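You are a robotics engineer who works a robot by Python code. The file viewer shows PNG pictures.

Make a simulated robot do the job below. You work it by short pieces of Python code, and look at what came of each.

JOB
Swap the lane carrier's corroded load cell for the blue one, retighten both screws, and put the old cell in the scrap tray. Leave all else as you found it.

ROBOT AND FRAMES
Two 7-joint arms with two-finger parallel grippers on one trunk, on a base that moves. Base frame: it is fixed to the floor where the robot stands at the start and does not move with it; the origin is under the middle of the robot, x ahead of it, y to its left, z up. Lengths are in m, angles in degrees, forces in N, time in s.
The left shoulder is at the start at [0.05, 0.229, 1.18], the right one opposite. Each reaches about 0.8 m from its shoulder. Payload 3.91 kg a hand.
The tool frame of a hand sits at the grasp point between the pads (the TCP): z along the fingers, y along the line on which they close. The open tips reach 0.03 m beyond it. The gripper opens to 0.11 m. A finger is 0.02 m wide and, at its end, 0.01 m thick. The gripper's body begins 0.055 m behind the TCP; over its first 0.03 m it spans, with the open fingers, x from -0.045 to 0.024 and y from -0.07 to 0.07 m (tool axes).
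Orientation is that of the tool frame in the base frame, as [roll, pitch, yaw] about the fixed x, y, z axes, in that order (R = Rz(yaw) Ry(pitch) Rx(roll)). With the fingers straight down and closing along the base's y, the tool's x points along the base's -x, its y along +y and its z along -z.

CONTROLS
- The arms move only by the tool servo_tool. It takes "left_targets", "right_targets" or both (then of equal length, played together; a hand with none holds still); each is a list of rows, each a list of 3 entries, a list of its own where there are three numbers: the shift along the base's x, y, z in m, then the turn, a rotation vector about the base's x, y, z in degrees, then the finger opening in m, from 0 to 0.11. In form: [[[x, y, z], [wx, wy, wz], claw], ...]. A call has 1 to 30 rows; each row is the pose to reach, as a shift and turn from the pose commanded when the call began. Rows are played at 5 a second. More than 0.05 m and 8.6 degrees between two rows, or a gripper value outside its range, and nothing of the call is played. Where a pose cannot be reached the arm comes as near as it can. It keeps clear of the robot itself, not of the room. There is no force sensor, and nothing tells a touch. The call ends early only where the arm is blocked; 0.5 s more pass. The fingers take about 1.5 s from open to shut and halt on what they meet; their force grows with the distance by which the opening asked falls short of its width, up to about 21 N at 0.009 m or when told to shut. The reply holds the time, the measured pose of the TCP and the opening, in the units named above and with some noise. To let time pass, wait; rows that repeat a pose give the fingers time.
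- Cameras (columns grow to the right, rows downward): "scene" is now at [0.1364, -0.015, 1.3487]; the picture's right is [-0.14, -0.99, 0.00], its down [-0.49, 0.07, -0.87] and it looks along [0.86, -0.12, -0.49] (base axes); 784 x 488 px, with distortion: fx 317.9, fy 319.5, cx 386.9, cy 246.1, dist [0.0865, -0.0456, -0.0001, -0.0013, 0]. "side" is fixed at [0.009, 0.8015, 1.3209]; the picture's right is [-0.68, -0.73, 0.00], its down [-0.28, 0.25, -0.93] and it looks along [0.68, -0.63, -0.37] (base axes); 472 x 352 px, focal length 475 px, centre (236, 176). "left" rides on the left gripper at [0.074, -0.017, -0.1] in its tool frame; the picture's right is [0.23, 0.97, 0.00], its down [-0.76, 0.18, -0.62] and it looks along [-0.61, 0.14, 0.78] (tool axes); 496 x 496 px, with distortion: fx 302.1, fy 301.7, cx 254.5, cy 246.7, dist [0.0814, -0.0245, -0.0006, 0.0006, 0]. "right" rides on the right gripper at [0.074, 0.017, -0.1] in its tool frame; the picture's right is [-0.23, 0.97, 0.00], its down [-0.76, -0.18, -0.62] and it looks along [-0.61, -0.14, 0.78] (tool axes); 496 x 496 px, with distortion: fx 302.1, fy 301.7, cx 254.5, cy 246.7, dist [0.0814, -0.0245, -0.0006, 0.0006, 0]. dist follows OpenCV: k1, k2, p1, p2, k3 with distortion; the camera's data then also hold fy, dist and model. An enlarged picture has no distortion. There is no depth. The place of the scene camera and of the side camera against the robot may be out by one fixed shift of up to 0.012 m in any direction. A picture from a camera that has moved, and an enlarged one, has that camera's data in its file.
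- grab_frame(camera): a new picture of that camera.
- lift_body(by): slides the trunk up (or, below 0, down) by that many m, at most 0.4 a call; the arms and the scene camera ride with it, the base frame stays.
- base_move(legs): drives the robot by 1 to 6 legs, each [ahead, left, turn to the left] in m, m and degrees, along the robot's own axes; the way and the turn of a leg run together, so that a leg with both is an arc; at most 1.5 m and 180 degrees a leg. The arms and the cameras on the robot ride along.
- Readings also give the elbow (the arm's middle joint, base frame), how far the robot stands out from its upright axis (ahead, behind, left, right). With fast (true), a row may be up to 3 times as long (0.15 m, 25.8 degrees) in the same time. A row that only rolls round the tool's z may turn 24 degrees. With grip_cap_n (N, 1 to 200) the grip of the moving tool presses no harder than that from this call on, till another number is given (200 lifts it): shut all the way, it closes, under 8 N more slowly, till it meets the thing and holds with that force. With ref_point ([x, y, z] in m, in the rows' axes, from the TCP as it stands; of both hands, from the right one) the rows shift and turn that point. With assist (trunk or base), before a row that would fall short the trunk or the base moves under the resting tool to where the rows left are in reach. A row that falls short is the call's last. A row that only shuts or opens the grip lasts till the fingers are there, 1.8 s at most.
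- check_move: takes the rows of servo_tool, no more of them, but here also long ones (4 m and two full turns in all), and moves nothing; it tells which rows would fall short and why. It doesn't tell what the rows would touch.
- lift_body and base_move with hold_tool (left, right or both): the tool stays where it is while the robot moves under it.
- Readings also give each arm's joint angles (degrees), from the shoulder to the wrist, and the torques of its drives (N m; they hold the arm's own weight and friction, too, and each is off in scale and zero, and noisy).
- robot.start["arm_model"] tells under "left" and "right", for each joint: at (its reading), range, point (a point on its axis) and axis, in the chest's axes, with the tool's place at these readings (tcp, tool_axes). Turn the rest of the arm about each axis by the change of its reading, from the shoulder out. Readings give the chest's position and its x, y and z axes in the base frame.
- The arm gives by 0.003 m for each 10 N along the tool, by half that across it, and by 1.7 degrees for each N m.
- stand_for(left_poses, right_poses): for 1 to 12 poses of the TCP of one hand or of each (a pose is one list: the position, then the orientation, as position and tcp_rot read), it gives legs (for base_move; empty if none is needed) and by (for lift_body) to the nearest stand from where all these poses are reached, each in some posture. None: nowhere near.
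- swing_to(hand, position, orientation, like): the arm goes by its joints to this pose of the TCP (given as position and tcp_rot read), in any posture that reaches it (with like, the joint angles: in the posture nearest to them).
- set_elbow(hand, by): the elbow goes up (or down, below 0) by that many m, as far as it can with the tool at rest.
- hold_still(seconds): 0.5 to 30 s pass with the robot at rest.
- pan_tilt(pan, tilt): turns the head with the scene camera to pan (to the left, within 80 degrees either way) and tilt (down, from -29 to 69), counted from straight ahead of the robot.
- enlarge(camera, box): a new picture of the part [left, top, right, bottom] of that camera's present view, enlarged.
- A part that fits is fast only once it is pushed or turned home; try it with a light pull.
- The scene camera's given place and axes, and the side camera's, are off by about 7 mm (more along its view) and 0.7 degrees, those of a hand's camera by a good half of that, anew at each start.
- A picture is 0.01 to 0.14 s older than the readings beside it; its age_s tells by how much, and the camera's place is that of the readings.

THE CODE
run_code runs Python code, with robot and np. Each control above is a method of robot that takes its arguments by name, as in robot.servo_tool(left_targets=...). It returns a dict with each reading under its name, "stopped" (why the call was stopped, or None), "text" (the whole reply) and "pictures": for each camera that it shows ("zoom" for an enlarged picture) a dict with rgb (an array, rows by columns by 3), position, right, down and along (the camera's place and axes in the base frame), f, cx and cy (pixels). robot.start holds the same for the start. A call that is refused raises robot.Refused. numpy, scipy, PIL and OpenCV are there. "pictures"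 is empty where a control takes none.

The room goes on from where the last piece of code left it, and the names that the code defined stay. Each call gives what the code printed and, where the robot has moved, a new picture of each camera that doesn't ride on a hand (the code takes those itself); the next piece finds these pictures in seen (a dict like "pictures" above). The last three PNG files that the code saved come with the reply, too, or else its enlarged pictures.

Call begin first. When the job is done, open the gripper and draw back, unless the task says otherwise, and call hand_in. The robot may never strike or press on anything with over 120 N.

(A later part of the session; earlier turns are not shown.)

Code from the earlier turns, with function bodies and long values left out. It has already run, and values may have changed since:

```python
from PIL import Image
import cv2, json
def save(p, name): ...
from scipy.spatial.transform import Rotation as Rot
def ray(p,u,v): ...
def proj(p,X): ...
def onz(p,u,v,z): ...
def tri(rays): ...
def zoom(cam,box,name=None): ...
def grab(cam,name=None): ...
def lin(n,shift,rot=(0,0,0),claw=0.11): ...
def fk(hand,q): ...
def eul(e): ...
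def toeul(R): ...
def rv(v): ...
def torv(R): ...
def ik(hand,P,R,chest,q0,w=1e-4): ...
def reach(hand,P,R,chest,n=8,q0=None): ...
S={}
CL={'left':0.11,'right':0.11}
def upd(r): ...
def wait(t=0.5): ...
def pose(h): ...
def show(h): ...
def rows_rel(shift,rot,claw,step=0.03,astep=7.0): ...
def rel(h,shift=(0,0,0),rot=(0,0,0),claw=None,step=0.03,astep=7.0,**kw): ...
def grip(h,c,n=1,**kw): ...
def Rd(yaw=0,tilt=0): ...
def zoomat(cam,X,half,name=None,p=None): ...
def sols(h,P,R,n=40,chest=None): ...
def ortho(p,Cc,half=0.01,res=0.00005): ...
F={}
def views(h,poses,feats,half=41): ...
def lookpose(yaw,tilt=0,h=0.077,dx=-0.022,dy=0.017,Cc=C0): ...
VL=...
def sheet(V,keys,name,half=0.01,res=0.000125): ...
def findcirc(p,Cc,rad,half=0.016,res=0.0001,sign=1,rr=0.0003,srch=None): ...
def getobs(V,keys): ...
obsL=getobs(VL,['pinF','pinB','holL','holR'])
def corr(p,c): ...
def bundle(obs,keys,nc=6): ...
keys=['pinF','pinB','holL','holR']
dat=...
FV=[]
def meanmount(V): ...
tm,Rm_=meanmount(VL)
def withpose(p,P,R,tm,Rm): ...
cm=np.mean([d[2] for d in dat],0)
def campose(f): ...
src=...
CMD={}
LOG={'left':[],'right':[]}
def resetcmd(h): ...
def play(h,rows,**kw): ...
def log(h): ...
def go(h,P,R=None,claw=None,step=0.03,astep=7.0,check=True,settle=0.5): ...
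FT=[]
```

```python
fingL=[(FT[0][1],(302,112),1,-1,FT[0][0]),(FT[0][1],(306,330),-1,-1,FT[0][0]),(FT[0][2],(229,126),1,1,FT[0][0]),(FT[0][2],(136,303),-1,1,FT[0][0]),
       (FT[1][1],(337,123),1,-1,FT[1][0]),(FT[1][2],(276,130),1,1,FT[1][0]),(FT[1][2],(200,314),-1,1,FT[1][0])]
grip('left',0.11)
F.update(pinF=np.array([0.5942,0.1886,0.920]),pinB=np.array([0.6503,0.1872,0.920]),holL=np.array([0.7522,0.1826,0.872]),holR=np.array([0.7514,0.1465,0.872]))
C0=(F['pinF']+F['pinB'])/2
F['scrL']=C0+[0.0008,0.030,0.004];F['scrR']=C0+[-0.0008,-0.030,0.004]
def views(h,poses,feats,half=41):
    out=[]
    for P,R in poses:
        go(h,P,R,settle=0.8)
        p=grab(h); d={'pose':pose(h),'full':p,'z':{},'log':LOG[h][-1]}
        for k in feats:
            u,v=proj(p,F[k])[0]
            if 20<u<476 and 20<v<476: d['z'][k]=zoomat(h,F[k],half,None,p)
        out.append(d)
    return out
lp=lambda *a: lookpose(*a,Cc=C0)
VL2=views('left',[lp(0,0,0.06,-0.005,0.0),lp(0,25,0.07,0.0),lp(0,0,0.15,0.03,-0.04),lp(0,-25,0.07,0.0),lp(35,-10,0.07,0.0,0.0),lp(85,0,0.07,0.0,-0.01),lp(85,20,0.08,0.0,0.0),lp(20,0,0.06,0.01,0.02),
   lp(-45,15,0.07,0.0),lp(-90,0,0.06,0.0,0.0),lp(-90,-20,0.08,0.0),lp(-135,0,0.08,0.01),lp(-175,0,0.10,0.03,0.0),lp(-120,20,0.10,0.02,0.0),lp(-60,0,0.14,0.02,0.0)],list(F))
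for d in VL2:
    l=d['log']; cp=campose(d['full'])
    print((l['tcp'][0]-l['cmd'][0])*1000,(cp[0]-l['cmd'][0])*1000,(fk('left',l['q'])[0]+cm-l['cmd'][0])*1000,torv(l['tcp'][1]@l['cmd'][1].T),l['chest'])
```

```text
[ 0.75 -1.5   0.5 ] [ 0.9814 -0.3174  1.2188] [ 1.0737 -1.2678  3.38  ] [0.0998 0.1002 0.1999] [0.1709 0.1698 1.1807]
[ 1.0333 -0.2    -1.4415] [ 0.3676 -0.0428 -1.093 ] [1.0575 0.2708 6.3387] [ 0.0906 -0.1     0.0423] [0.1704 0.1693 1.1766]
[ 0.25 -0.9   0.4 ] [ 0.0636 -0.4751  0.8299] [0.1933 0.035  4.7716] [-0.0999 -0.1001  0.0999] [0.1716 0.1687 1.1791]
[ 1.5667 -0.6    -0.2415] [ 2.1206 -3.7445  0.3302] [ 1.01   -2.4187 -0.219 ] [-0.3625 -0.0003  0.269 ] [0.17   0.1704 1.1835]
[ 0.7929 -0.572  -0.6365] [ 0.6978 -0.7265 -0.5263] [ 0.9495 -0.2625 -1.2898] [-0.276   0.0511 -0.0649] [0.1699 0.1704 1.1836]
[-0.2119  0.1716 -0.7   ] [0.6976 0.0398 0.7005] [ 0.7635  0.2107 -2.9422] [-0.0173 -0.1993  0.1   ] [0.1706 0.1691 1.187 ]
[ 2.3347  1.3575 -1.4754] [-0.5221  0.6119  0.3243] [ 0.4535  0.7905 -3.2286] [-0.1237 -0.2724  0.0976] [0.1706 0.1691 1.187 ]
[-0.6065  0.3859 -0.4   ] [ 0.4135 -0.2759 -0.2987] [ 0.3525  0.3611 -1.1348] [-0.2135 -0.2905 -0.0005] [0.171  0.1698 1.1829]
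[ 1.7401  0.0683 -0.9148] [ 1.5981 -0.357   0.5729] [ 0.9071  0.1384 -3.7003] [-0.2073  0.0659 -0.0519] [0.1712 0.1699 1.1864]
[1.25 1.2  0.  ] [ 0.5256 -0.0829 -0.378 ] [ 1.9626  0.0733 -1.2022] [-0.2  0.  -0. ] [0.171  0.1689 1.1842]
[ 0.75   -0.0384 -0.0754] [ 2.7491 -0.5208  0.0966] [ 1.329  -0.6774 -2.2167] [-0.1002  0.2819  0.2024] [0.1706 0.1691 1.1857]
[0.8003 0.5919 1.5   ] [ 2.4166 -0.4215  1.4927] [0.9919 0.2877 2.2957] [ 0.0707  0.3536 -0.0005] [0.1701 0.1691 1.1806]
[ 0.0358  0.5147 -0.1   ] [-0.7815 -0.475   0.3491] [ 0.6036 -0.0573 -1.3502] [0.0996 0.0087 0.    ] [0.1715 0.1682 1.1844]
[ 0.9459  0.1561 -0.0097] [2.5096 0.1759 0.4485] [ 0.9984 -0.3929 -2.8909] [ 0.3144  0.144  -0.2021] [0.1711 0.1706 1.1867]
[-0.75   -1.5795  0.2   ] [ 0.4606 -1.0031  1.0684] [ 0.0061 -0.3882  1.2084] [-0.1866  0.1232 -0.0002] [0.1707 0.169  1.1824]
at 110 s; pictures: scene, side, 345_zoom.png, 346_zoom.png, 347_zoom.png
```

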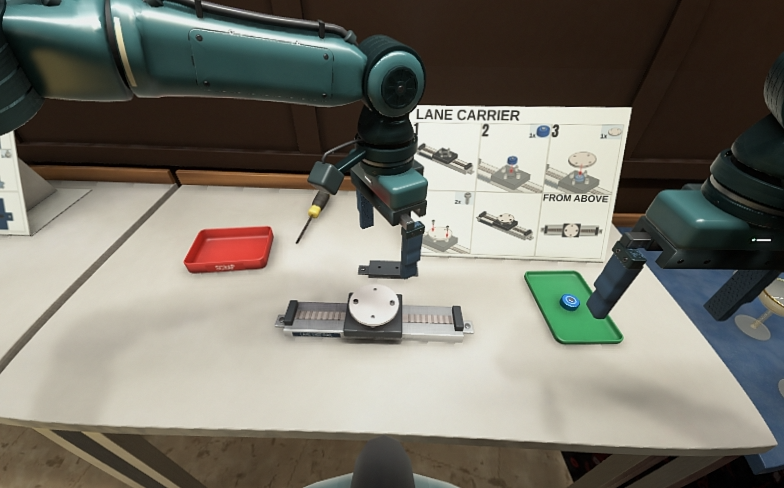

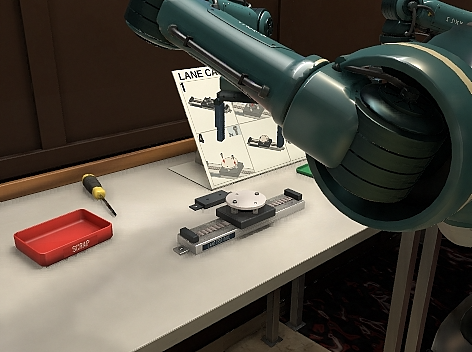

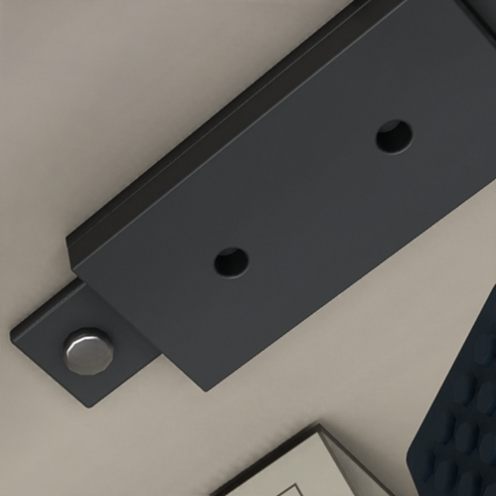

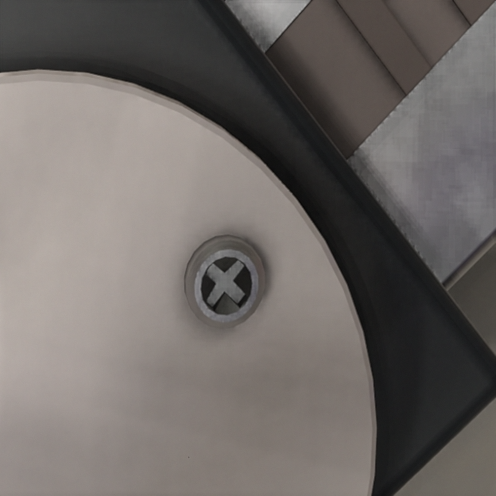

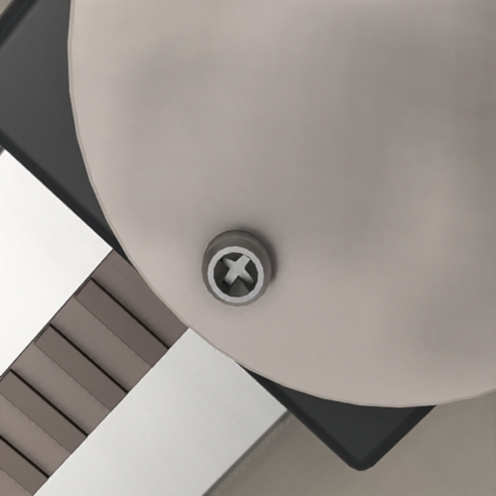

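```python
import io,contextlib
with contextlib.redirect_stdout(io.StringIO()): obsL2=getobs(VL2,keys)
print(len(obsL2))
src={'cam':[campose(d['full']) for d in VL2],'tcp':[d['pose'] for d in VL2],'cmd':[d['log']['cmd'] for d in VL2],
 'fk':[(fk('left',d['log']['q'])[0]+[cm[0],cm[1],d['log']['chest'][2]],fk('left',d['log']['q'])[1]) for d in VL2]}
def mix(ks,n,w=None): return [(np.average([src[k][i][0] for k in ks],0,weights=w),Rot.from_matrix(np.array([src[k][i][1] for k in ks])).mean(weights=w).as_matrix()) for i in range(n)]
src['avg']=mix(['cam','tcp','fk','cmd'],15)
for k in src:
    print('==',k); ob=[(i,kk,withpose(p,*src[k][i],tm,Rm_),uv) for i,kk,p,uv in obsL2]
    s=bundle(ob,keys)
    if k=='cmd': print(np.c_[[o[0] for o in ob],s.fun.reshape(-1,2)])
save(VL2[0]['full'],'a.png')
```

```text
49
== cam
c [ 2.5556 -1.1673 -5.1369] [ 0.0905 -0.1967  0.0437] [] rms mm 0.8160739028594962
sd [1.4069 1.2845 2.0844 5.992  8.0634 7.7972 0.5441 0.5005 1.4818 0.5191 0.4683 1.5195 1.3022 1.2876 1.4915 1.1561 1.3623 1.7394]
pinF [0.5943 0.1887 0.9189]
pinB [0.6506 0.1872 0.9192]
holL [0.7522 0.1824 0.8718]
holR [0.7527 0.1465 0.8704]
== tcp
c [ 2.4766 -0.515  -5.4203] [ 0.211  -0.1269  0.183 ] [] rms mm 0.5481435946291884
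sd [0.8453 0.8115 1.2192 3.5627 4.7258 4.1649 0.2728 0.2893 0.6728 0.2768 0.248  0.734  0.726  0.7666 0.8125 0.6799 0.8048 0.9558]
pinF [0.594  0.1892 0.9185]
pinB [0.6503 0.1876 0.9186]
holL [0.7529 0.1827 0.8697]
holR [0.7514 0.1464 0.8702]
== cmd
c [ 2.3875 -0.5818 -3.4797] [ 0.2785 -0.1413 -0.1016] [] rms mm 0.5745385835375715
sd [0.755  0.747  1.1705 3.3162 4.5088 4.8061 0.2638 0.2771 0.708  0.284  0.2917 0.741  0.6766 0.808  0.8643 0.6542 0.8364 0.943 ]
pinF [0.5938 0.1891 0.9199]
pinB [0.6493 0.1876 0.9199]
holL [0.751  0.1831 0.8708]
holR [0.7495 0.1471 0.8717]
[[ 0.     -1.0086  0.0454]
 [ 0.     -0.9433 -0.0098]
 [ 0.     -0.6699 -0.2882]
 [ 0.     -1.0233 -0.1387]
 [ 1.      0.2656  0.3296]
 [ 1.      0.2404  0.3997]
 [ 1.      0.6007  0.2164]
 [ 1.      0.1792  0.468 ]
 [ 2.      0.2867 -0.5357]
 [ 2.      0.2112 -0.4555]
 [ 2.      0.0242 -0.0418]
 [ 2.     -0.1337 -0.086 ]
 [ 3.     -2.2782 -0.1291]
 [ 3.     -2.0655  0.0113]
 [ 4.     -0.0921 -0.2163]
 [ 4.     -0.1287 -0.4068]
 [ 4.     -0.358  -0.7066]
 [ 5.      0.0563  0.237 ]
 [ 5.      0.1976  0.3183]
 [ 5.      0.0438  0.4374]
 [ 5.      0.2335  0.4091]
 [ 6.     -0.6892  0.4057]
 [ 6.     -0.426   0.5227]
 [ 6.     -0.5135  0.2715]
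 [ 7.      0.2919 -0.4433]
 [ 7.      0.2752 -0.6084]
 [ 7.      0.2219 -0.4556]
 [ 8.      0.2936 -0.3256]
 [ 8.      0.1753 -0.241 ]
 [ 8.      0.279  -0.5465]
 [ 8.     -0.2541 -0.0469]
 [ 9.      0.8252  0.1412]
 [ 9.      0.6186  0.1581]
 [ 9.      0.3574  0.0728]
 [10.      0.5926  0.231 ]
 [10.      0.1159  0.0494]
 [10.     -0.0508  0.0265]
 [11.     -0.4308 -0.0302]
 [11.     -0.1992 -0.4187]
 [11.     -0.059  -0.0214]
 [12.      0.0502  0.0065]
 [12.      0.1332  0.198 ]
 [13.      0.2318 -0.3126]
 [13.      0.3555 -0.3059]
 [13.      0.7342 -0.3205]
 [14.     -1.1573  0.1085]
 [14.     -1.2732  0.2827]
 [14.     -1.4663  0.6481]
 [14.     -1.9215  0.7658]]
== fk
c [ 1.5221 -1.2788 -3.7662] [ 0.0433  0.2609 -0.3673] [] rms mm 0.3834842901632664
sd [0.5118 0.5261 0.7977 2.5622 3.1222 2.8955 0.1773 0.1698 0.4462 0.1676 0.1652 0.4808 0.467  0.5218 0.5639 0.5178 0.5426 0.5876]
pinF [0.5946 0.1887 0.9199]
pinB [0.6501 0.1878 0.92  ]
holL [0.7512 0.1841 0.8722]
holR [0.7504 0.1483 0.8723]
== avg
c [ 2.2634 -0.9645 -4.4367] [ 0.1472 -0.097  -0.0145] [] rms mm 0.26533243407264573
sd [0.3082 0.3103 0.4669 1.3775 1.8236 1.8542 0.1108 0.1133 0.2822 0.1048 0.1002 0.2803 0.2832 0.3123 0.3558 0.2805 0.3272 0.3745]
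pinF [0.5941 0.1889 0.9194]
pinB [0.6501 0.1875 0.9194]
holL [0.7519 0.1829 0.8711]
holR [0.751  0.1469 0.8712]
at 110 s; pictures: a.png
```

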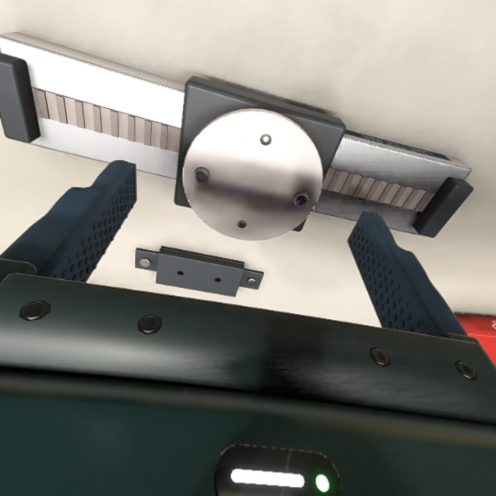

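```python
ob2=[(i,kk,withpose(p,*src['avg'][i],tm,Rm_),uv) for i,kk,p,uv in obsL2]
s1={'cam':[campose(d['full']) for d in VL],'tcp':[d['pose'] for d in VL],'fk':[(fk('left',q)[0]+[cm[0],cm[1],c[2]],fk('left',q)[1]) for P,q,c in dat]}
av1=[(np.mean([s1[k][i][0] for k in s1],0),Rot.from_matrix(np.array([s1[k][i][1] for k in s1])).mean().as_matrix()) for i in range(10)]
ob1=[(i+20,kk,withpose(p,*av1[i],tm,Rm_),uv) for i,kk,p,uv in obsL if not(i==2 and kk=='holR')]
sL=bundle(ob1+ob2,keys); cL=sL.x[:6]
def fingfit(fing,c,tm,Rm):
    for sx in (1,-1):
        rs=[]
        for p,uv,x_,y_,g in fing:
            if x_==sx:
                o,d=ray(corr(withpose(p,np.zeros(3),np.eye(3),tm,Rm),c),*uv); rs.append((o-np.array([0,y_*g/2,0]),d))
        X,e=tri(rs); print(sx,X*1000,np.array(e)*1000)
fingfit(fingL,cL,tm,Rm_)
```

```text
c [ 2.477  -0.6044 -4.4756] [ 0.1919 -0.1974  0.0482] [] rms mm 0.2930122951488964
sd [0.257  0.2551 0.3814 1.0607 1.3937 1.3447 0.0953 0.0966 0.2537 0.0893 0.0904 0.2553 0.2267 0.2301 0.2956 0.2274 0.2485 0.3147]
pinF [0.5943 0.1889 0.9197]
pinB [0.6501 0.1873 0.9198]
holL [0.7517 0.1825 0.8716]
holR [0.7508 0.1466 0.8715]
1 [10.8838 -0.3069 27.6721] [0.2013 0.2624 0.3474 0.4072]
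-1 [-8.5345 -0.0596 28.1912] [0.0757 0.2172 0.2556]
at 110 s; pictures: none, as the robot has not moved
```

```python
for k,X in zip(keys,sL.x[6:].reshape(-1,3)): F[k]=X.copy()
C0=(F['pinF']+F['pinB'])/2
pc_=corr(withpose(VL[0]['full'],np.zeros(3),np.eye(3),tm,Rm_),cL)
NOM={'left':(tm.copy(),Rm_.copy())}
MOUNT={'left':(pc_['position'],np.c_[pc_['right'],pc_['down'],pc_['along']])}
OFF={'left':np.mean([src['avg'][i][0]-src['cmd'][i][0] for i in range(15)],0)*4/3}
print(MOUNT,OFF)
go('left',[0.55,0.50,1.06],Rd(0))
lr=lambda yaw,tilt,h,dx=0.0,dy=0.0: lookpose(yaw,tilt,h,dx,dy,Cc=C0)
go('right',[0.58,0.08,1.05],Rd(0))
VR=views('right',[lr(0,0,0.07,-0.005,0.0),lr(0,25,0.08),lr(0,0,0.17,0.03,0.0),lr(0,-20,0.07),lr(40,0,0.07),lr(40,15,0.15,0.02),lr(-20,0,0.06,0.01,-0.02),
   lr(-45,15,0.07),lr(-90,0,0.07),lr(-90,-20,0.08),lr(-135,0,0.15,0.03),lr(-175,0,0.10,0.03),lr(-225,0,0.10,0.02),lr(-260,0,0.08,0.0),lr(-260,-15,0.15,0.02),lr(-180,-15,0.16,0.03),lr(-90,0,0.17,0.03),lr(0,0,0.12,0.02)],list(F))
show('right'); save(VR[-1]['full'],'a.png')
```

```text
{'left': (array([ 0.0772, -0.0159, -0.1025]), array([[ 0.2248, -0.7637, -0.6051],
       [ 0.9744,  0.1774,  0.1382],
       [ 0.0018, -0.6207,  0.784 ]]))} {'left': array([ 0.0008, -0.0003, -0.    ])}
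right [0.6425, 0.1866, 1.0399] [-179.7, -0.1, 179.8] gap 0.11 q [93.1, 9.2, -87.2, 80.7, -87.5, 94.1, -108.1] chest [0.1715, 0.1698, 1.1922]
at 162 s; pictures: scene, side, a.png
```

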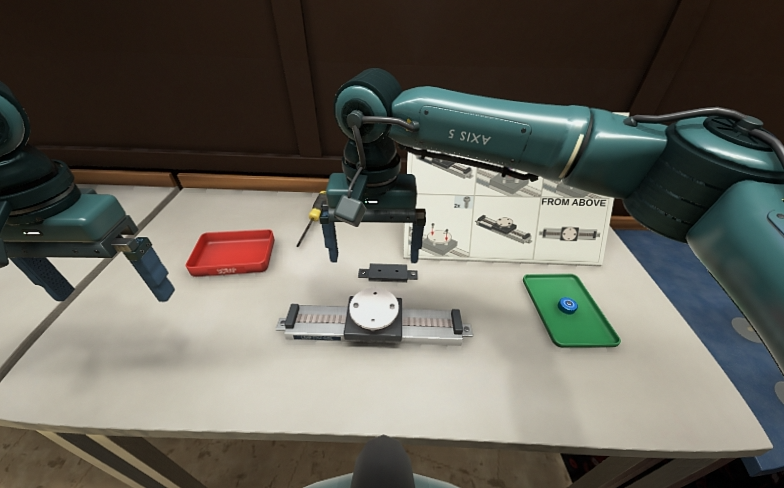

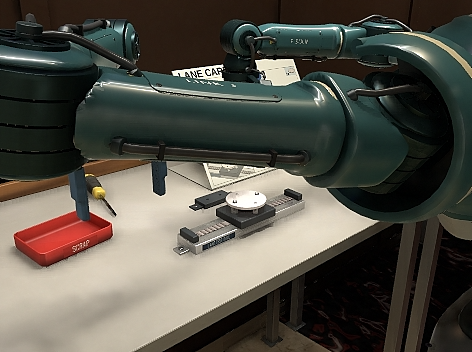

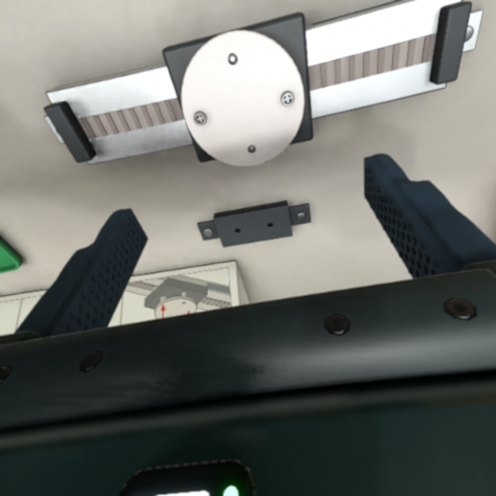

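```python
with contextlib.redirect_stdout(io.StringIO()): obsR=getobs(VR,keys)
print(len(obsR))
tmR,RmR=meanmount(VR); NOM['right']=(tmR,RmR); print(tmR,RmR)
def campose(f,h):
    t_,R_=NOM[h]
    Rc=Rot.from_matrix(np.c_[f['right'],f['down'],f['along']]).as_matrix(); R=Rc@R_.T; return f['position']-R@t_,R
srcR={'cam':[campose(d['full'],'right') for d in VR],'tcp':[d['pose'] for d in VR],'cmd':[d['log']['cmd'] for d in VR],
 'fk':[(fk('right',d['log']['q'])[0]+[cm[0],cm[1],d['log']['chest'][2]],fk('right',d['log']['q'])[1]) for d in VR]}
n=len(VR)
for k in srcR:
    dd=np.array([srcR[k][i][0]-srcR['tcp'][i][0] for i in range(n)])*1000; da=np.array([torv(srcR[k][i][1]@srcR['tcp'][i][1].T) for i in range(n)]); print(k,dd.mean(0),dd.std(0),da.mean(0))
OFF['right']=np.mean([(srcR['tcp'][i][0]+srcR['cam'][i][0])/2-srcR['cmd'][i][0] for i in range(n)],0)
srcR['cmd']=[(p_+OFF['right'],R_) for p_,R_ in srcR['cmd']]
srcR['avg']=[(np.mean([srcR[k][i][0] for k in ('cam','tcp','fk','cmd')],0),Rot.from_matrix(np.array([srcR[k][i][1] for k in ('cam','tcp','fk','cmd')])).mean().as_matrix()) for i in range(n)]
for k in ['fk','cmd','avg']:
    print('==',k); obR=[(i,kk,withpose(p,*srcR[k][i],tmR,RmR),uv) for i,kk,p,uv in obsR]
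    sR=bundle(obR,keys)
cR=sR.x[:6]
pc_=corr(withpose(VR[0]['full'],np.zeros(3),np.eye(3),tmR,RmR),cR)
MOUNT['right']=(pc_['position'],np.c_[pc_['right'],pc_['down'],pc_['along']]); print(MOUNT['right'])
def fixviews(V,poses,h):
    return [{'z':{k:withpose(p,*P,*MOUNT[h]) for k,p in d['z'].items()}} for d,P in zip(V,poses)]
AV=fixviews(VL2,src['avg'],'left')+fixviews(VR,srcR['avg'],'right')
sheet(AV[0:15:2]+AV[15::3],['scrL','scrR','pinF'],'a.png',half=0.008,res=0.000125)
```

```text
60
[ 0.0733  0.017  -0.1009] [[-0.2267 -0.7616 -0.6071]
 [ 0.974  -0.1772 -0.1413]
 [ 0.     -0.6233  0.782 ]]
cam [ 0.3983 -1.0896 -0.0319] [0.8701 0.8597 0.9663] [ 0.0012  0.0081 -0.0057]
tcp [0. 0. 0.] [0. 0. 0.] [0. 0. 0.]
cmd [ 0.6484  0.8367 -0.3282] [0.673  0.9757 0.8   ] [ 0.0295 -0.0408  0.0077]
fk [ 0.4445 -0.0942  0.3182] [0.4576 0.7051 0.8729] [ 0.0011 -0.0054 -0.0224]
== fk
c [ 3.4663 -0.3304 -1.374 ] [-0.0718  0.3795 -0.0875] [] rms mm 0.3493659330195195
sd [0.3265 0.3738 0.7181 1.751  2.1341 2.3941 0.1356 0.1303 0.5131 0.1676 0.1468 0.4951 0.3747 0.4186 0.6045 0.4026 0.438  0.6282]
pinF [0.5942 0.1889 0.9203]
pinB [0.6507 0.1875 0.9204]
holL [0.7533 0.1831 0.872 ]
holR [0.7524 0.1469 0.8721]
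== cmd
c [3.2054 0.2907 0.3292] [ 0.1955  0.5416 -0.3555] [] rms mm 0.5132764520088899
sd [0.5526 0.4955 1.0837 2.5275 3.6051 4.2214 0.1878 0.2184 0.5674 0.2733 0.2529 0.5876 0.6098 0.7258 0.9978 0.6492 0.7679 1.0514]
pinF [0.5942 0.1883 0.92  ]
pinB [0.6503 0.1873 0.9199]
holL [0.7535 0.1835 0.87  ]
holR [0.7527 0.1472 0.8701]
== avg
c [ 3.8344 -0.5411  0.4086] [0.0343 0.1514 0.1845] [] rms mm 0.17030372435794974
sd [0.1431 0.1399 0.292  0.674  0.9501 1.0207 0.0504 0.0558 0.1664 0.066  0.0604 0.1663 0.1527 0.18   0.2285 0.1632 0.1844 0.233 ]
pinF [0.5943 0.1886 0.9197]
pinB [0.6504 0.187  0.9198]
holL [0.7523 0.182  0.8715]
holR [0.7512 0.146  0.8716]
(array([ 0.0726,  0.0207, -0.1003]), array([[-0.2275, -0.7613, -0.6072],
       [ 0.9738, -0.1804, -0.1386],
       [-0.004 , -0.6228,  0.7823]]))
at 162 s; pictures: a.png
```

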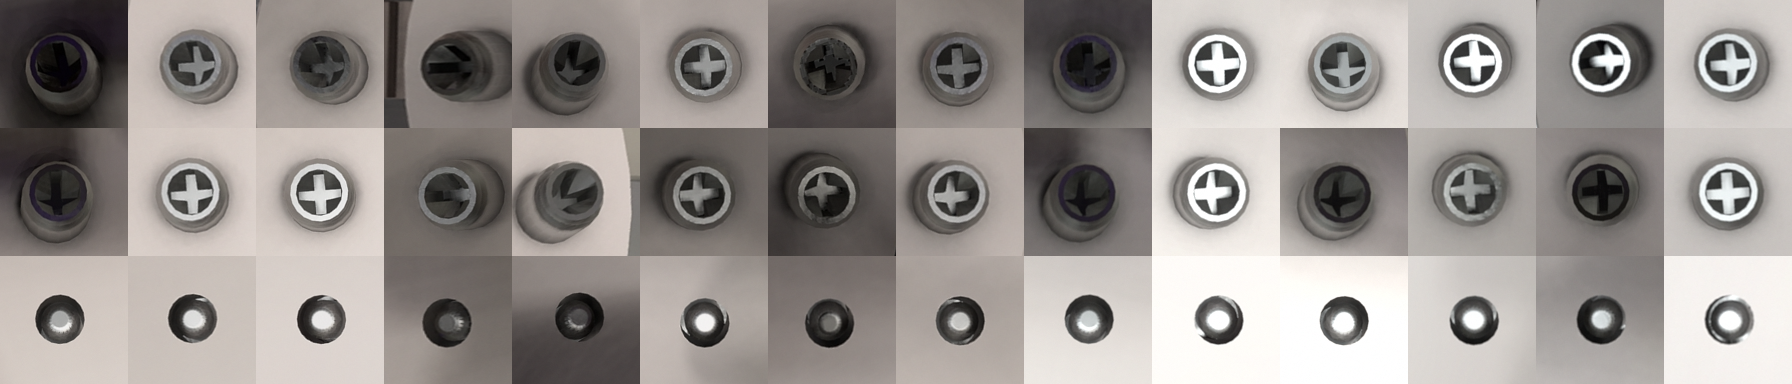

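```python
for k,X in zip(keys,sR.x[6:].reshape(-1,3)): F[k]=(F[k]+X)/2
C0=(F['pinF']+F['pinB'])/2; ex=F['pinB']-F['pinF']; ex[2]=0; ex/=np.linalg.norm(ex); ey=np.cross([0,0,1],ex)
print(C0,np.degrees(np.arctan2(ex[1],ex[0])))
F['scrL']=C0+0.03*ey+[0,0,0.004];F['scrR']=C0-0.03*ey+[0,0,0.004]; print(F)
go('right',[0.55,-0.05,1.08],Rd(0))
go('right',[0.50,-0.12,1.06],Rd(-90))
go('right',[0.50,-0.12,1.06],Rd(-235,25))
p=grab('right','a.png'); pTr=p
```

```text
[0.6222 0.188  0.9197] -1.6339879155893848
{'pinF': array([0.5943, 0.1888, 0.9197]), 'pinB': array([0.6502, 0.1872, 0.9198]), 'holL': array([0.752 , 0.1823, 0.8716]), 'holR': array([0.751 , 0.1463, 0.8716]), 'scrL': array([0.6231, 0.2179, 0.9237]), 'scrR': array([0.6214, 0.158 , 0.9237])}
at 173 s; pictures: scene, side, a.png
```

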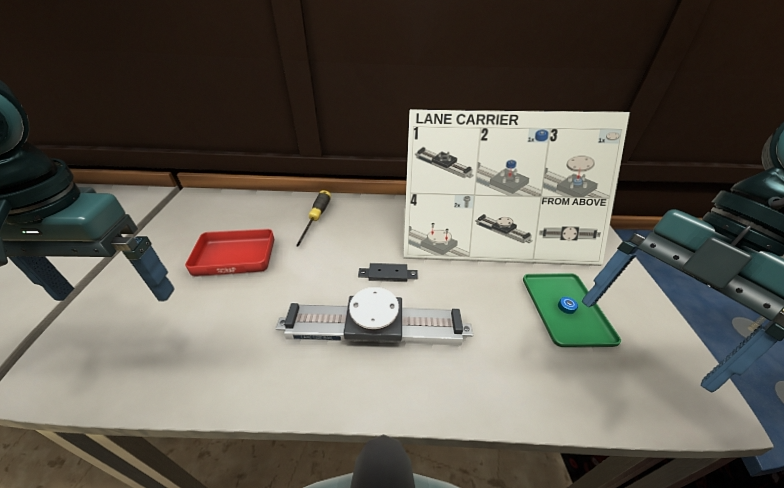

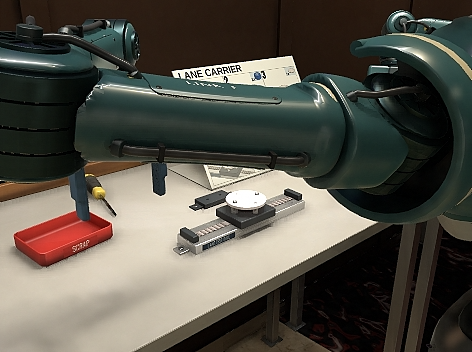

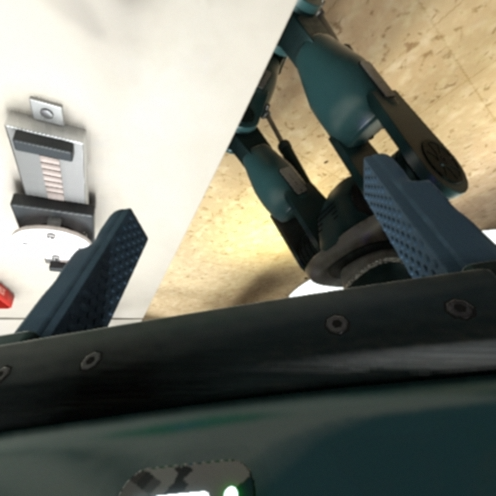

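```python
go('right',[0.44,-0.16,1.02],Rd(-265,30))
p=grab('right','a.png'); pTr2=p; show('right')
```

```text
right [0.4411, -0.1593, 1.0203] [-180.0, 30.1, -85.1] gap 0.11 q [93.5, 103.3, -94.1, 128.7, -62.5, 79.8, 107.9] chest [0.1713, 0.1698, 1.1905]
at 175 s; pictures: scene, side, a.png
```

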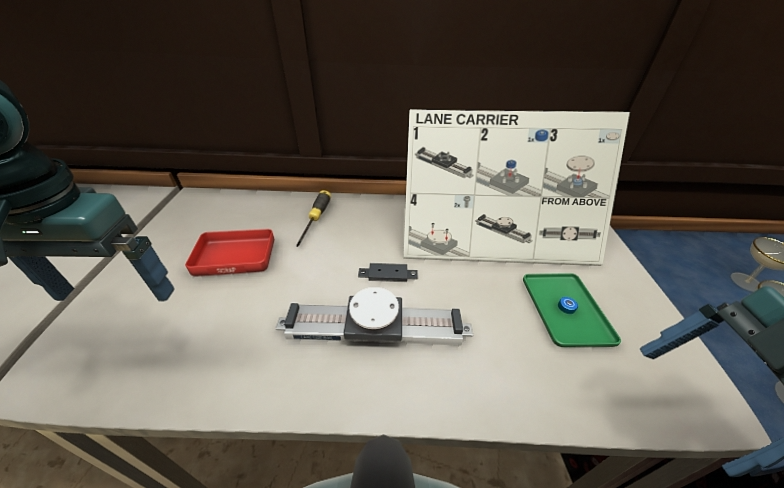

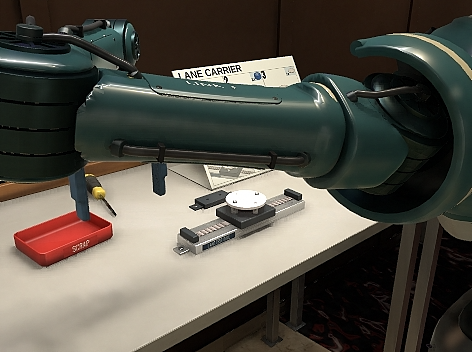

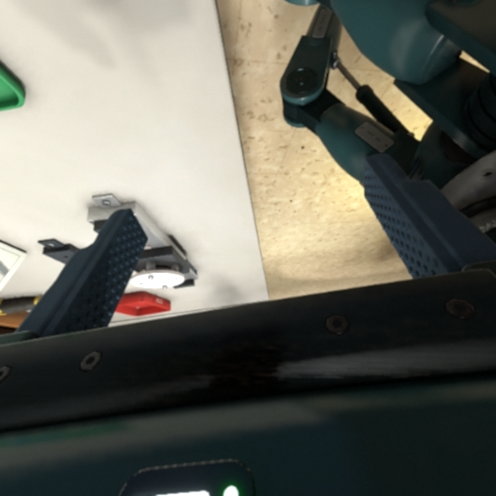

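```python
def ony(p,u,v,y):
    o,d=ray(p,u,v); return o+d*(y-o[1])/d[1]
for n,uv,y in [('kneeL',(283,88),0.27),('thighL',(345,168),0.27),('thighL2',(364,185),0.27),('thighR',(372,62),0.07),('thighR2',(415,82),0.07),('hipR',(440,125),0.07),('pelvis',(440,190),0.17),('kneeR',(290,0),0.07)]:
    print(n,ony(pTr2,*uv,y))
print(onz(pTr2,216,0,0.855),onz(pTr2,268,298,0.855))
print('pelvis',ony(pTr,307,272,0.17),ony(pTr,290,295,0.17))
go('right',[0.47,-0.14,1.08],Rd(-150,0))
go('right',[0.45,-0.14,1.10],Rd(0,0))
show('right')
```

```text
kneeL [0.3567 0.27   0.4618]
thighL [0.2642 0.27   0.7071]
thighL2 [0.2371 0.27   0.7538]
thighR [0.2516 0.07   0.6693]
thighR2 [0.2061 0.07   0.722 ]
hipR [0.1974 0.07   0.8007]
pelvis [0.1666 0.17   0.8428]
kneeR [0.3462 0.07   0.4993]
[ 0.4462 -0.1542  0.855 ] [0.4771 0.7351 0.855 ]
pelvis [0.2662 0.17   0.935 ] [0.306 0.17  0.977]
right [0.4496, -0.1415, 1.1] [-179.9, 0.1, 180.0] gap 0.11 q [91.5, 84.3, -67.9, 137.1, -72.3, 105.6, -124.7] chest [0.1716, 0.1686, 1.1935]
at 185 s; pictures: scene, side
```

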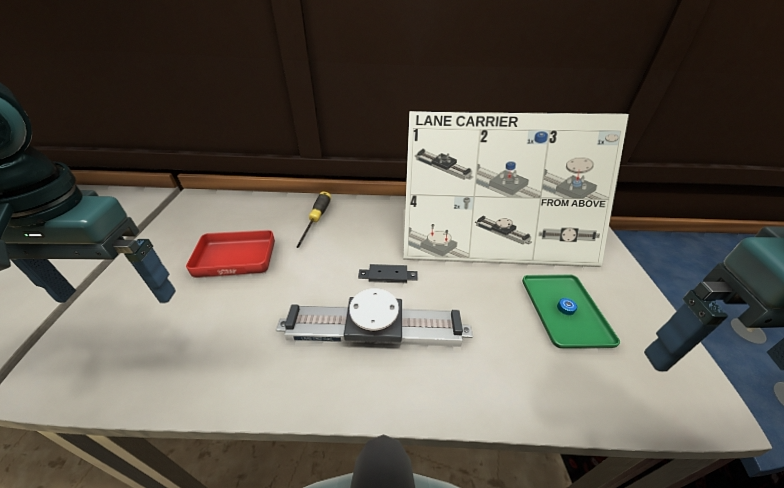

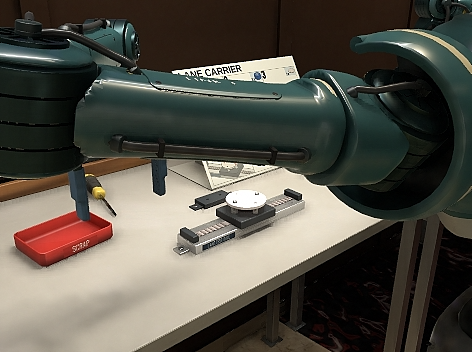

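```python
def afterbase():
    wait(1.0)
    for h in('left','right'):
        P=np.mean([pose(h)[0],campose(grab(h),h)[0]],0); CMD[h]=(P,pose(h)[1]); OFF[h]=np.zeros(3); LOG[h]=[]
    CH.clear(); CH.append(np.array(S['chest position']))
CH=[]
_log=log
def log(h):
    _log(h); CH.append(np.array(S['chest position']))
def est(h,f=None):
    """fused tool pose"""
    if f is None: f=grab(h)
    cp=campose(f,h); tp=pose(h); p_,R_,_=fk(h,S[h+'_joint angles']); c=np.mean(CH[-30:],0); c[2]=S['chest position'][2]
    Rch=Rot.from_matrix(np.array(S['chest axes']).T).as_matrix()
    Rch=HEAD[0]
    fp=(Rch@p_+c,Rch@R_); cp2=(CMD[h][0]+OFF[h],CMD[h][1])
    L=[cp,tp,fp]; w=[1,1,1.3]
    if np.linalg.norm(cp2[0]-np.mean([l[0] for l in L],0))<0.0025: L.append(cp2); w.append(0.7)
    return np.average([l[0] for l in L],0,weights=w),Rot.from_matrix(np.array([l[1] for l in L])).mean(weights=w).as_matrix()
HEAD=[np.eye(3)]
def look(h,name=None):
    f=grab(h,name); E=est(h,f); return withpose(f,*E,*MOUNT[h]),E
def zl(h,X,half,full,E,name=None):
    z=zoomat(h,X,half,name,full); return withpose(z,*E,*MOUNT[h])
r=upd(robot.base_move(legs=[[0.10,0,0]])); print(r['text'])
afterbase()
go('left',[0.88,0.37,0.98],Rd(-11,28))
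show('left'); fD1,E=look('left','a.png')
```

```text
time: 186.1
left_position: [0.6491, 0.4985, 1.0597]
left_tcp_rot: [-179.8, 0.2, 179.9]
left_finger_gap: 0.11
left_joint angles: [124.1, 72.4, -118.2, 117.7, 100.8, -89.3, 42.8]
left_joint torques: [8.23, -4.28, 6.3, -1.21, -0.07, 0.0, -0.02]
left_elbow: [0.4124, 0.6876, 1.2477]
right_position: [0.5473, -0.1407, 1.0996]
right_tcp_rot: [-179.9, 0.1, 180.0]
right_finger_gap: 0.11
right_joint angles: [91.5, 84.3, -67.9, 137.1, -72.3, 105.6, -124.7]
right_joint torques: [6.61, 0.94, 5.01, -1.1, 0.06, -0.06, -0.03]
right_elbow: [0.3659, -0.3664, 1.2028]
trunk travel left (down, up): [-0.414, 0.089]
robot x, y, heading: [0.2658, 0.1715, 0.2]
stands out: [0.429, 0.295, 0.587, 0.599]
chest position: [0.2691, 0.1691, 1.1942]
chest axes: [[1.0, 0.0009, -0.0004], [-0.0009, 1.0, 0.0], [0.0004, 0.0, 1.0]]
head pan, tilt: [0.0, 42.1]
left [0.8809, 0.3691, 0.9769] [179.8, 27.9, 169.0] gap 0.11 q [100.9, 37.1, -116.0, 84.9, 81.0, -49.7, 43.2] chest [0.27, 0.1696, 1.1948]
at 190 s; pictures: scene, side, a.png
```

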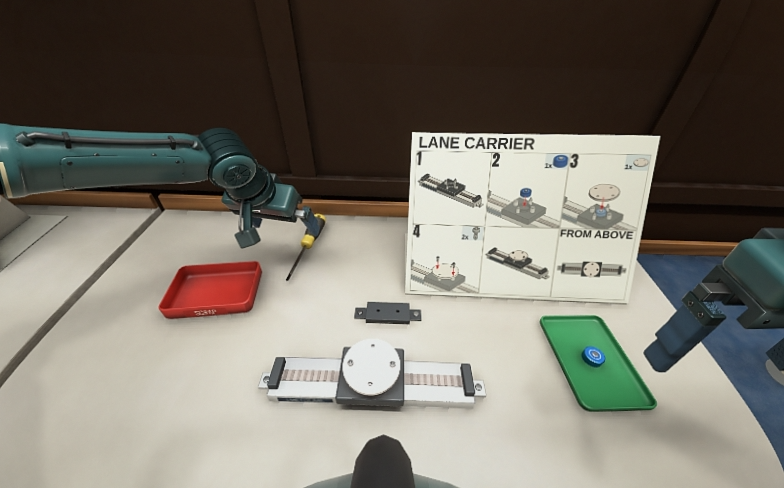

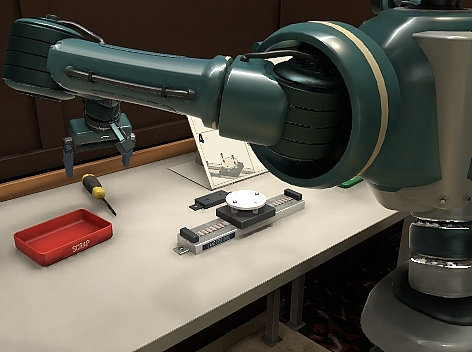

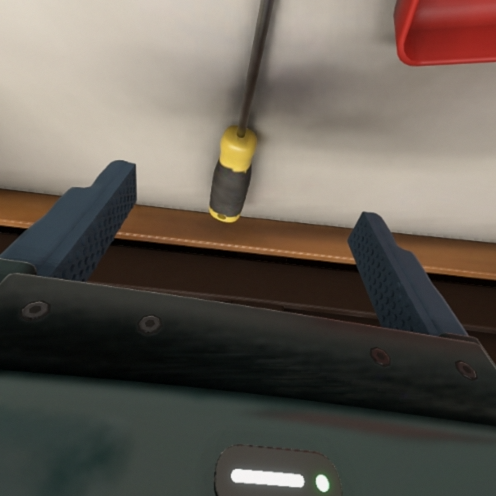

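```python
zD1=zl('left',[0.96,0.35,0.87],60,fD1,E)
go('left',[0.88,0.34,0.99],Rd(-11,8)); fD2,E=look('left'); zD2=zl('left',[0.91,0.355,0.87],150,fD2,E,'a.png'); zT2=zl('left',[0.835,0.365,0.865],41,fD2,E,'c.png')
go('left',[0.90,0.38,0.97],rv([0,-15,0])@Rd(-75,10)); fD3,E=look('left'); zD3=zl('left',[0.92,0.355,0.87],200,fD3,E,'b.png'); zT3=zl('left',[0.835,0.365,0.865],41,fD3,E)
Image.fromarray(np.hstack([zT2['rgb'],zT3['rgb'],zD1['rgb']])).save('c.png')
show('left')
```

```text
left [0.9003, 0.3812, 0.9688] [165.0, 13.6, 102.3] gap 0.11 q [95.3, 33.9, -108.7, 68.9, 98.2, -56.9, -42.2] chest [0.2703, 0.1681, 1.193]
at 195 s; pictures: scene, side, a.png, b.png, c.png
```

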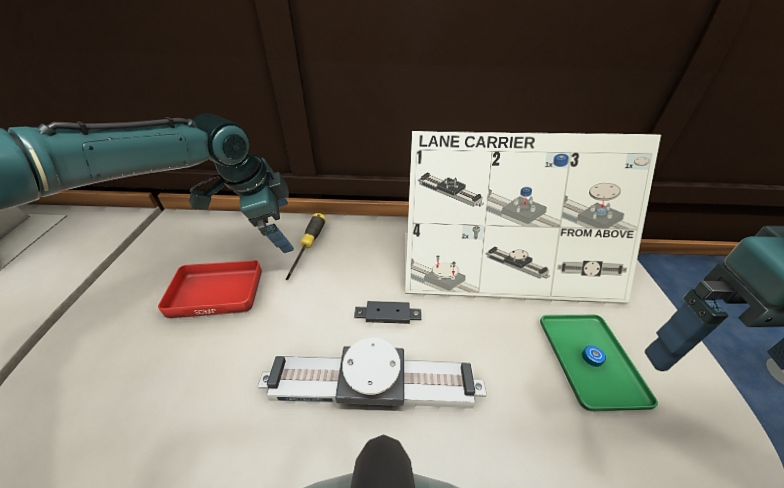

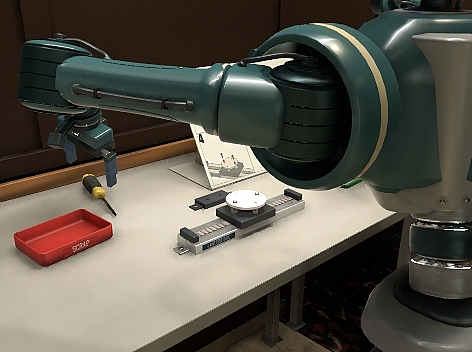

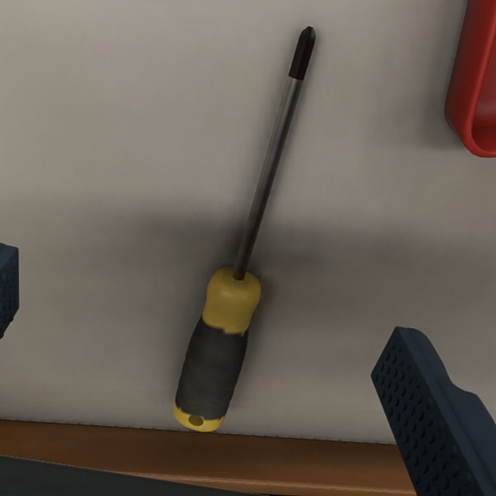

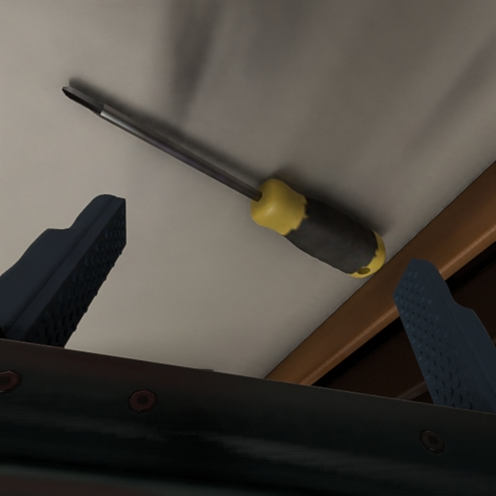

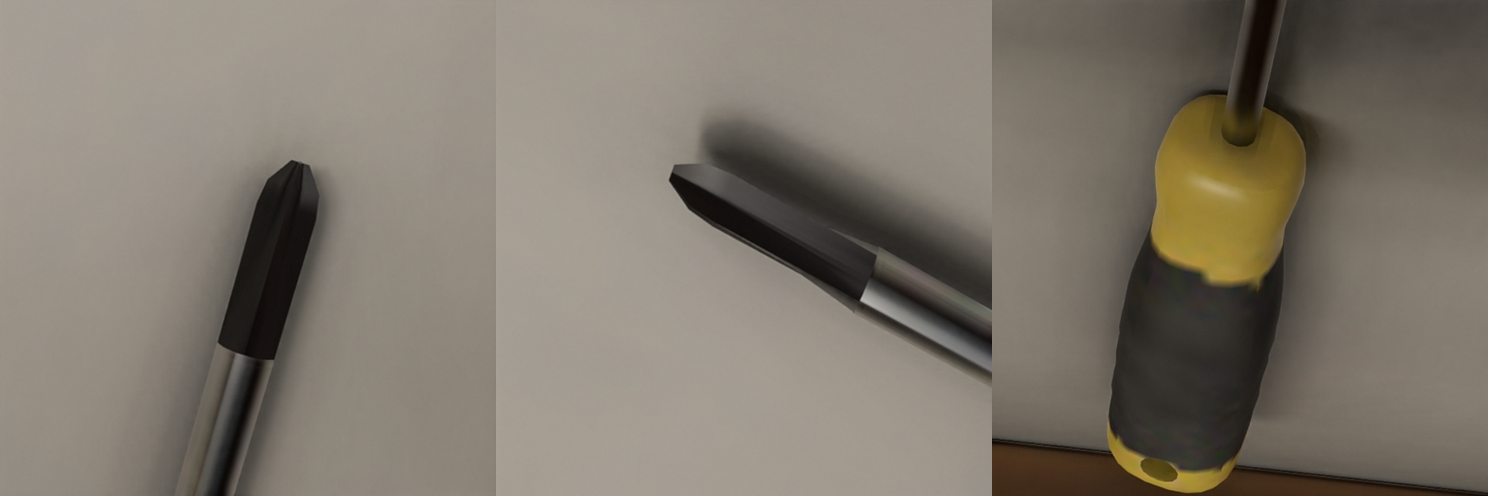

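```python
tip,e=tri([ray(zT2,301,162),ray(zT3,672-496,172)]); print('tip',tip,e)
root,e=tri([ray(zD2,238,274),ray(zD3,259,197),ray(zD1,1240-992,132)]); print('root',root,e)
hole,e=tri([ray(zD2,195,420),ray(zD3,364,271),ray(zD1,1158-992,469)]); print('hole',hole,e)
ax=(root-tip)/np.linalg.norm(root-tip); print(ax,np.linalg.norm(root-tip),np.degrees(np.arctan2(ax[1],ax[0])),np.degrees(np.arcsin(ax[2])))
print('hole along',(hole-tip)@ax, hole-tip-ax*((hole-tip)@ax))
DRV0=(tip.copy(),ax.copy())
# ortho view at axis height
im=ortho(zD2,np.array([0.97,0.345,root[2]+0.003]),0.08,0.0002)
im2=ortho(zD3,np.array([0.97,0.345,root[2]+0.003]),0.08,0.0002)
Image.fromarray(np.hstack([im,im2])).save('a.png')
# table height: back edge of table against the ledge
```

```text
tip [0.8289 0.3692 0.8645] [np.float64(0.0002933844843583573), np.float64(0.0002933844843581861)]
root [0.9293 0.3508 0.8703] [np.float64(0.0011993158783100437), np.float64(0.0009846180855832374), np.float64(0.0004913604485465673)]
hole [1.0167 0.3317 0.8897] [np.float64(0.0006369406026154405), np.float64(0.0006810801614415792), np.float64(0.00028903613778560487)]
[ 0.982  -0.18    0.0571] 0.10223589260415217 -10.386187838576406 3.2732281226660986
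hole along 0.192626950212406 [-0.0013 -0.0028  0.0142]
at 195 s; pictures: a.png
```

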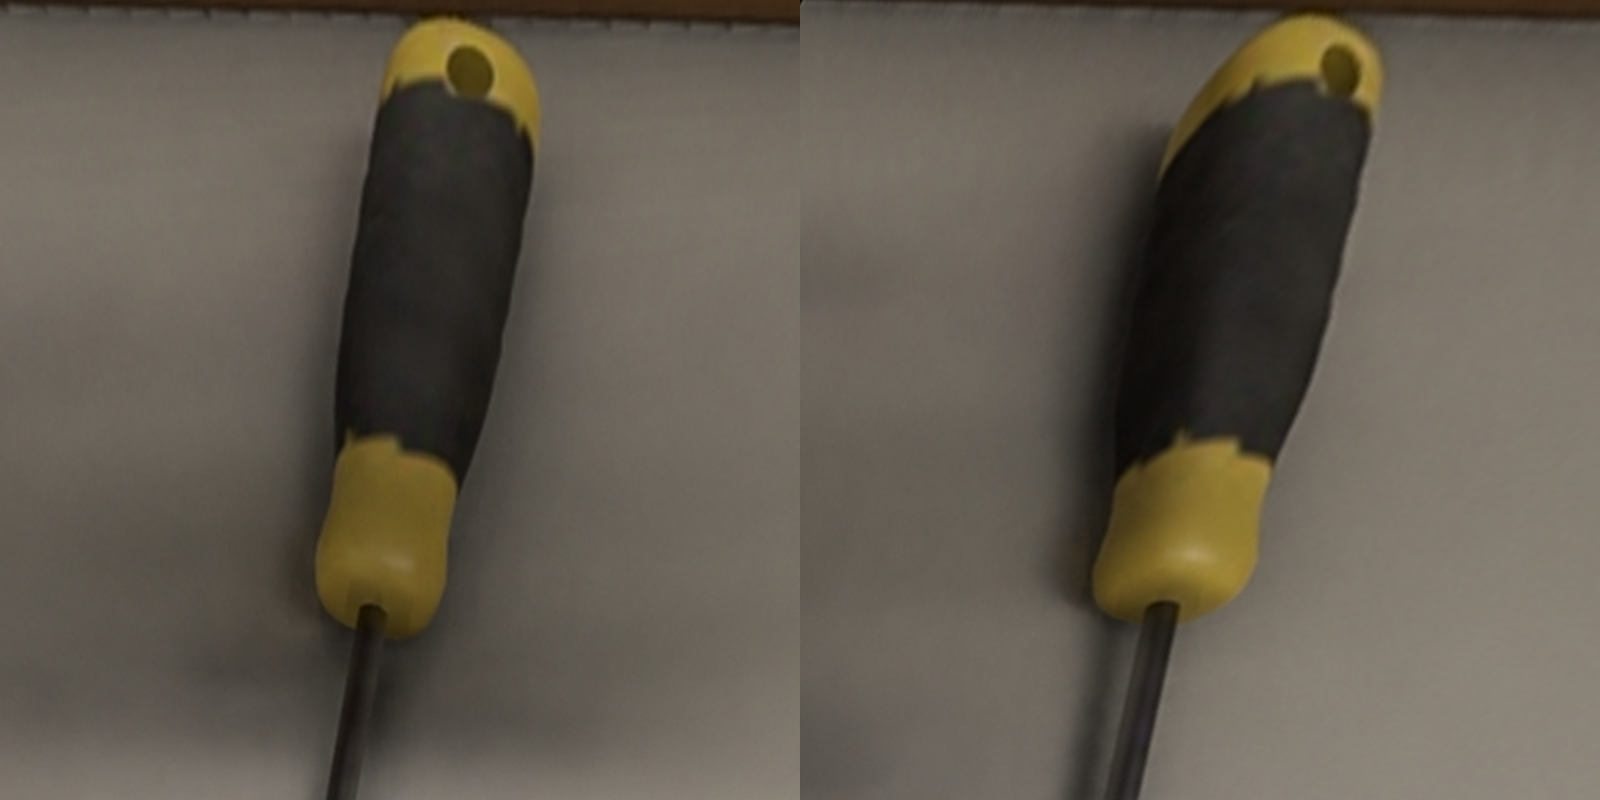

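```python
yawD=-10.9; axD=rv([0,0,yawD])@rv([0,-3.27,0])@np.array([1,0,0.]); DRV0=(tip.copy(),axD.copy())
Rg=Rd(yawD,22); G=tip+axD*0.121
Pg=G-Rg[:,2]*0.0205; print(G,Pg,'lowest',Pg[2]+0.03*Rg[2,2]-0.01*abs(Rg[2,0]))
go('left',[0.90,0.36,0.97],Rg,claw=0.06)
go('left',Pg-Rg[:,2]*0.035,Rg)
f,E=look('left','a.png'); print(E[0],CMD['left'][0]); show('left')
z=zl('left',G,70,f,E)
def draw(p,pts,name=None,col=(255,0,0),lines=()):
    im=np.array(p['rgb']).astype(np.uint8).copy()
    for u,v in proj(p,np.array(pts)):
        if abs(u)<5000 and abs(v)<5000: cv2.drawMarker(im,(int(round(u)),int(round(v))),col,cv2.MARKER_CROSS,9,1)
    for a,b in lines:
        uv=proj(p,np.array([a,b])); cv2.line(im,tuple(int(round(x)) for x in uv[0]),tuple(int(round(x)) for x in uv[1]),(0,255,0),1)
    if name: Image.fromarray(im).save(name)
    return im
draw(z,[tip+axD*s_ for s_ in (0.08,0.102,0.121,0.15,0.19)],'b.png');
```

```text
[0.9475 0.3464 0.8714] [0.9399 0.3478 0.8904] lowest 0.8588253014665865
[0.9288 0.3507 0.9228] [0.9271 0.3503 0.9228]
left [0.9293, 0.3511, 0.9227] [179.9, 22.1, 169.3] gap 0.0598 q [90.7, 24.0, -111.4, 59.9, 90.7, -52.3, 28.3] chest [0.2688, 0.17, 1.1908]
at 199 s; pictures: scene, side, a.png, b.png
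```

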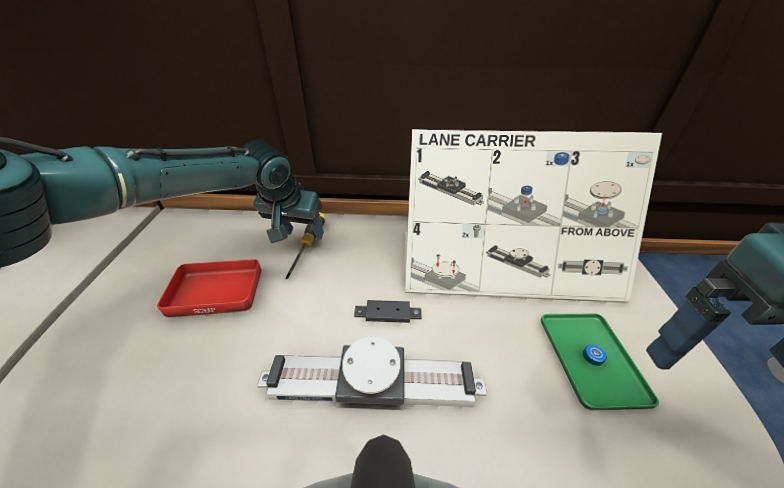

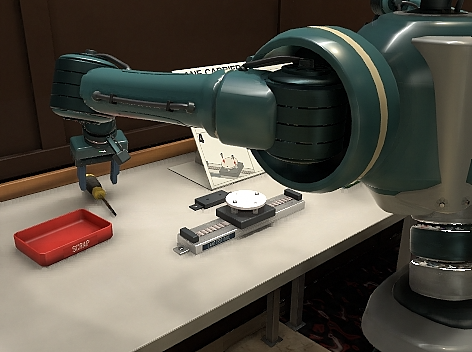

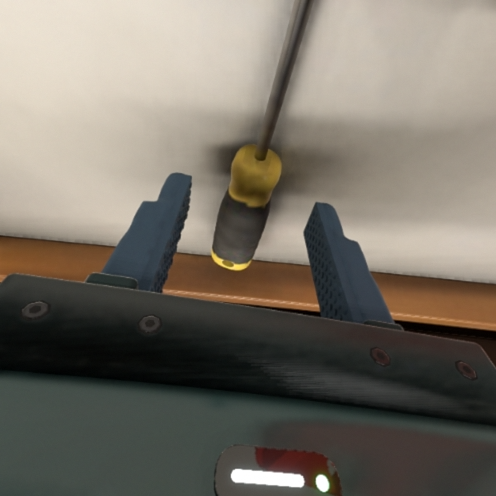

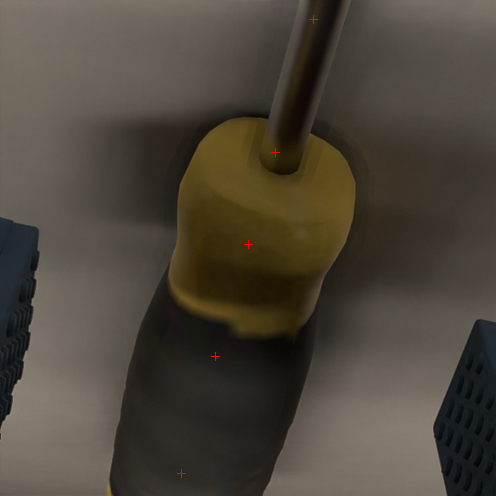

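```python
Pg2=Pg+[-0.001,0.0005,0.001]
go('left',Pg2,Rg,step=0.012)
grip('left',0.035); grip('left',0.0,grip_cap_n=200); wait(0.7); show('left')
f,E=look('left','a.png'); Egrab=E
go('left',Pg2+[0,0,0.03],Rg,step=0.01); show('left')
f2,E2=look('left','b.png')
```

```text
left [0.9394, 0.3491, 0.891] [180.0, 22.2, 169.3] gap 0.0266 q [86.2, 20.4, -111.5, 52.4, 91.8, -49.3, 24.9] chest [0.269, 0.17, 1.1931]
left [0.94, 0.3491, 0.9208] [180.0, 22.1, 169.3] gap 0.0265 q [89.1, 21.7, -110.3, 54.9, 91.8, -52.4, 25.4] chest [0.2693, 0.1701, 1.1931]
at 204 s; pictures: scene, side, a.png, b.png
```

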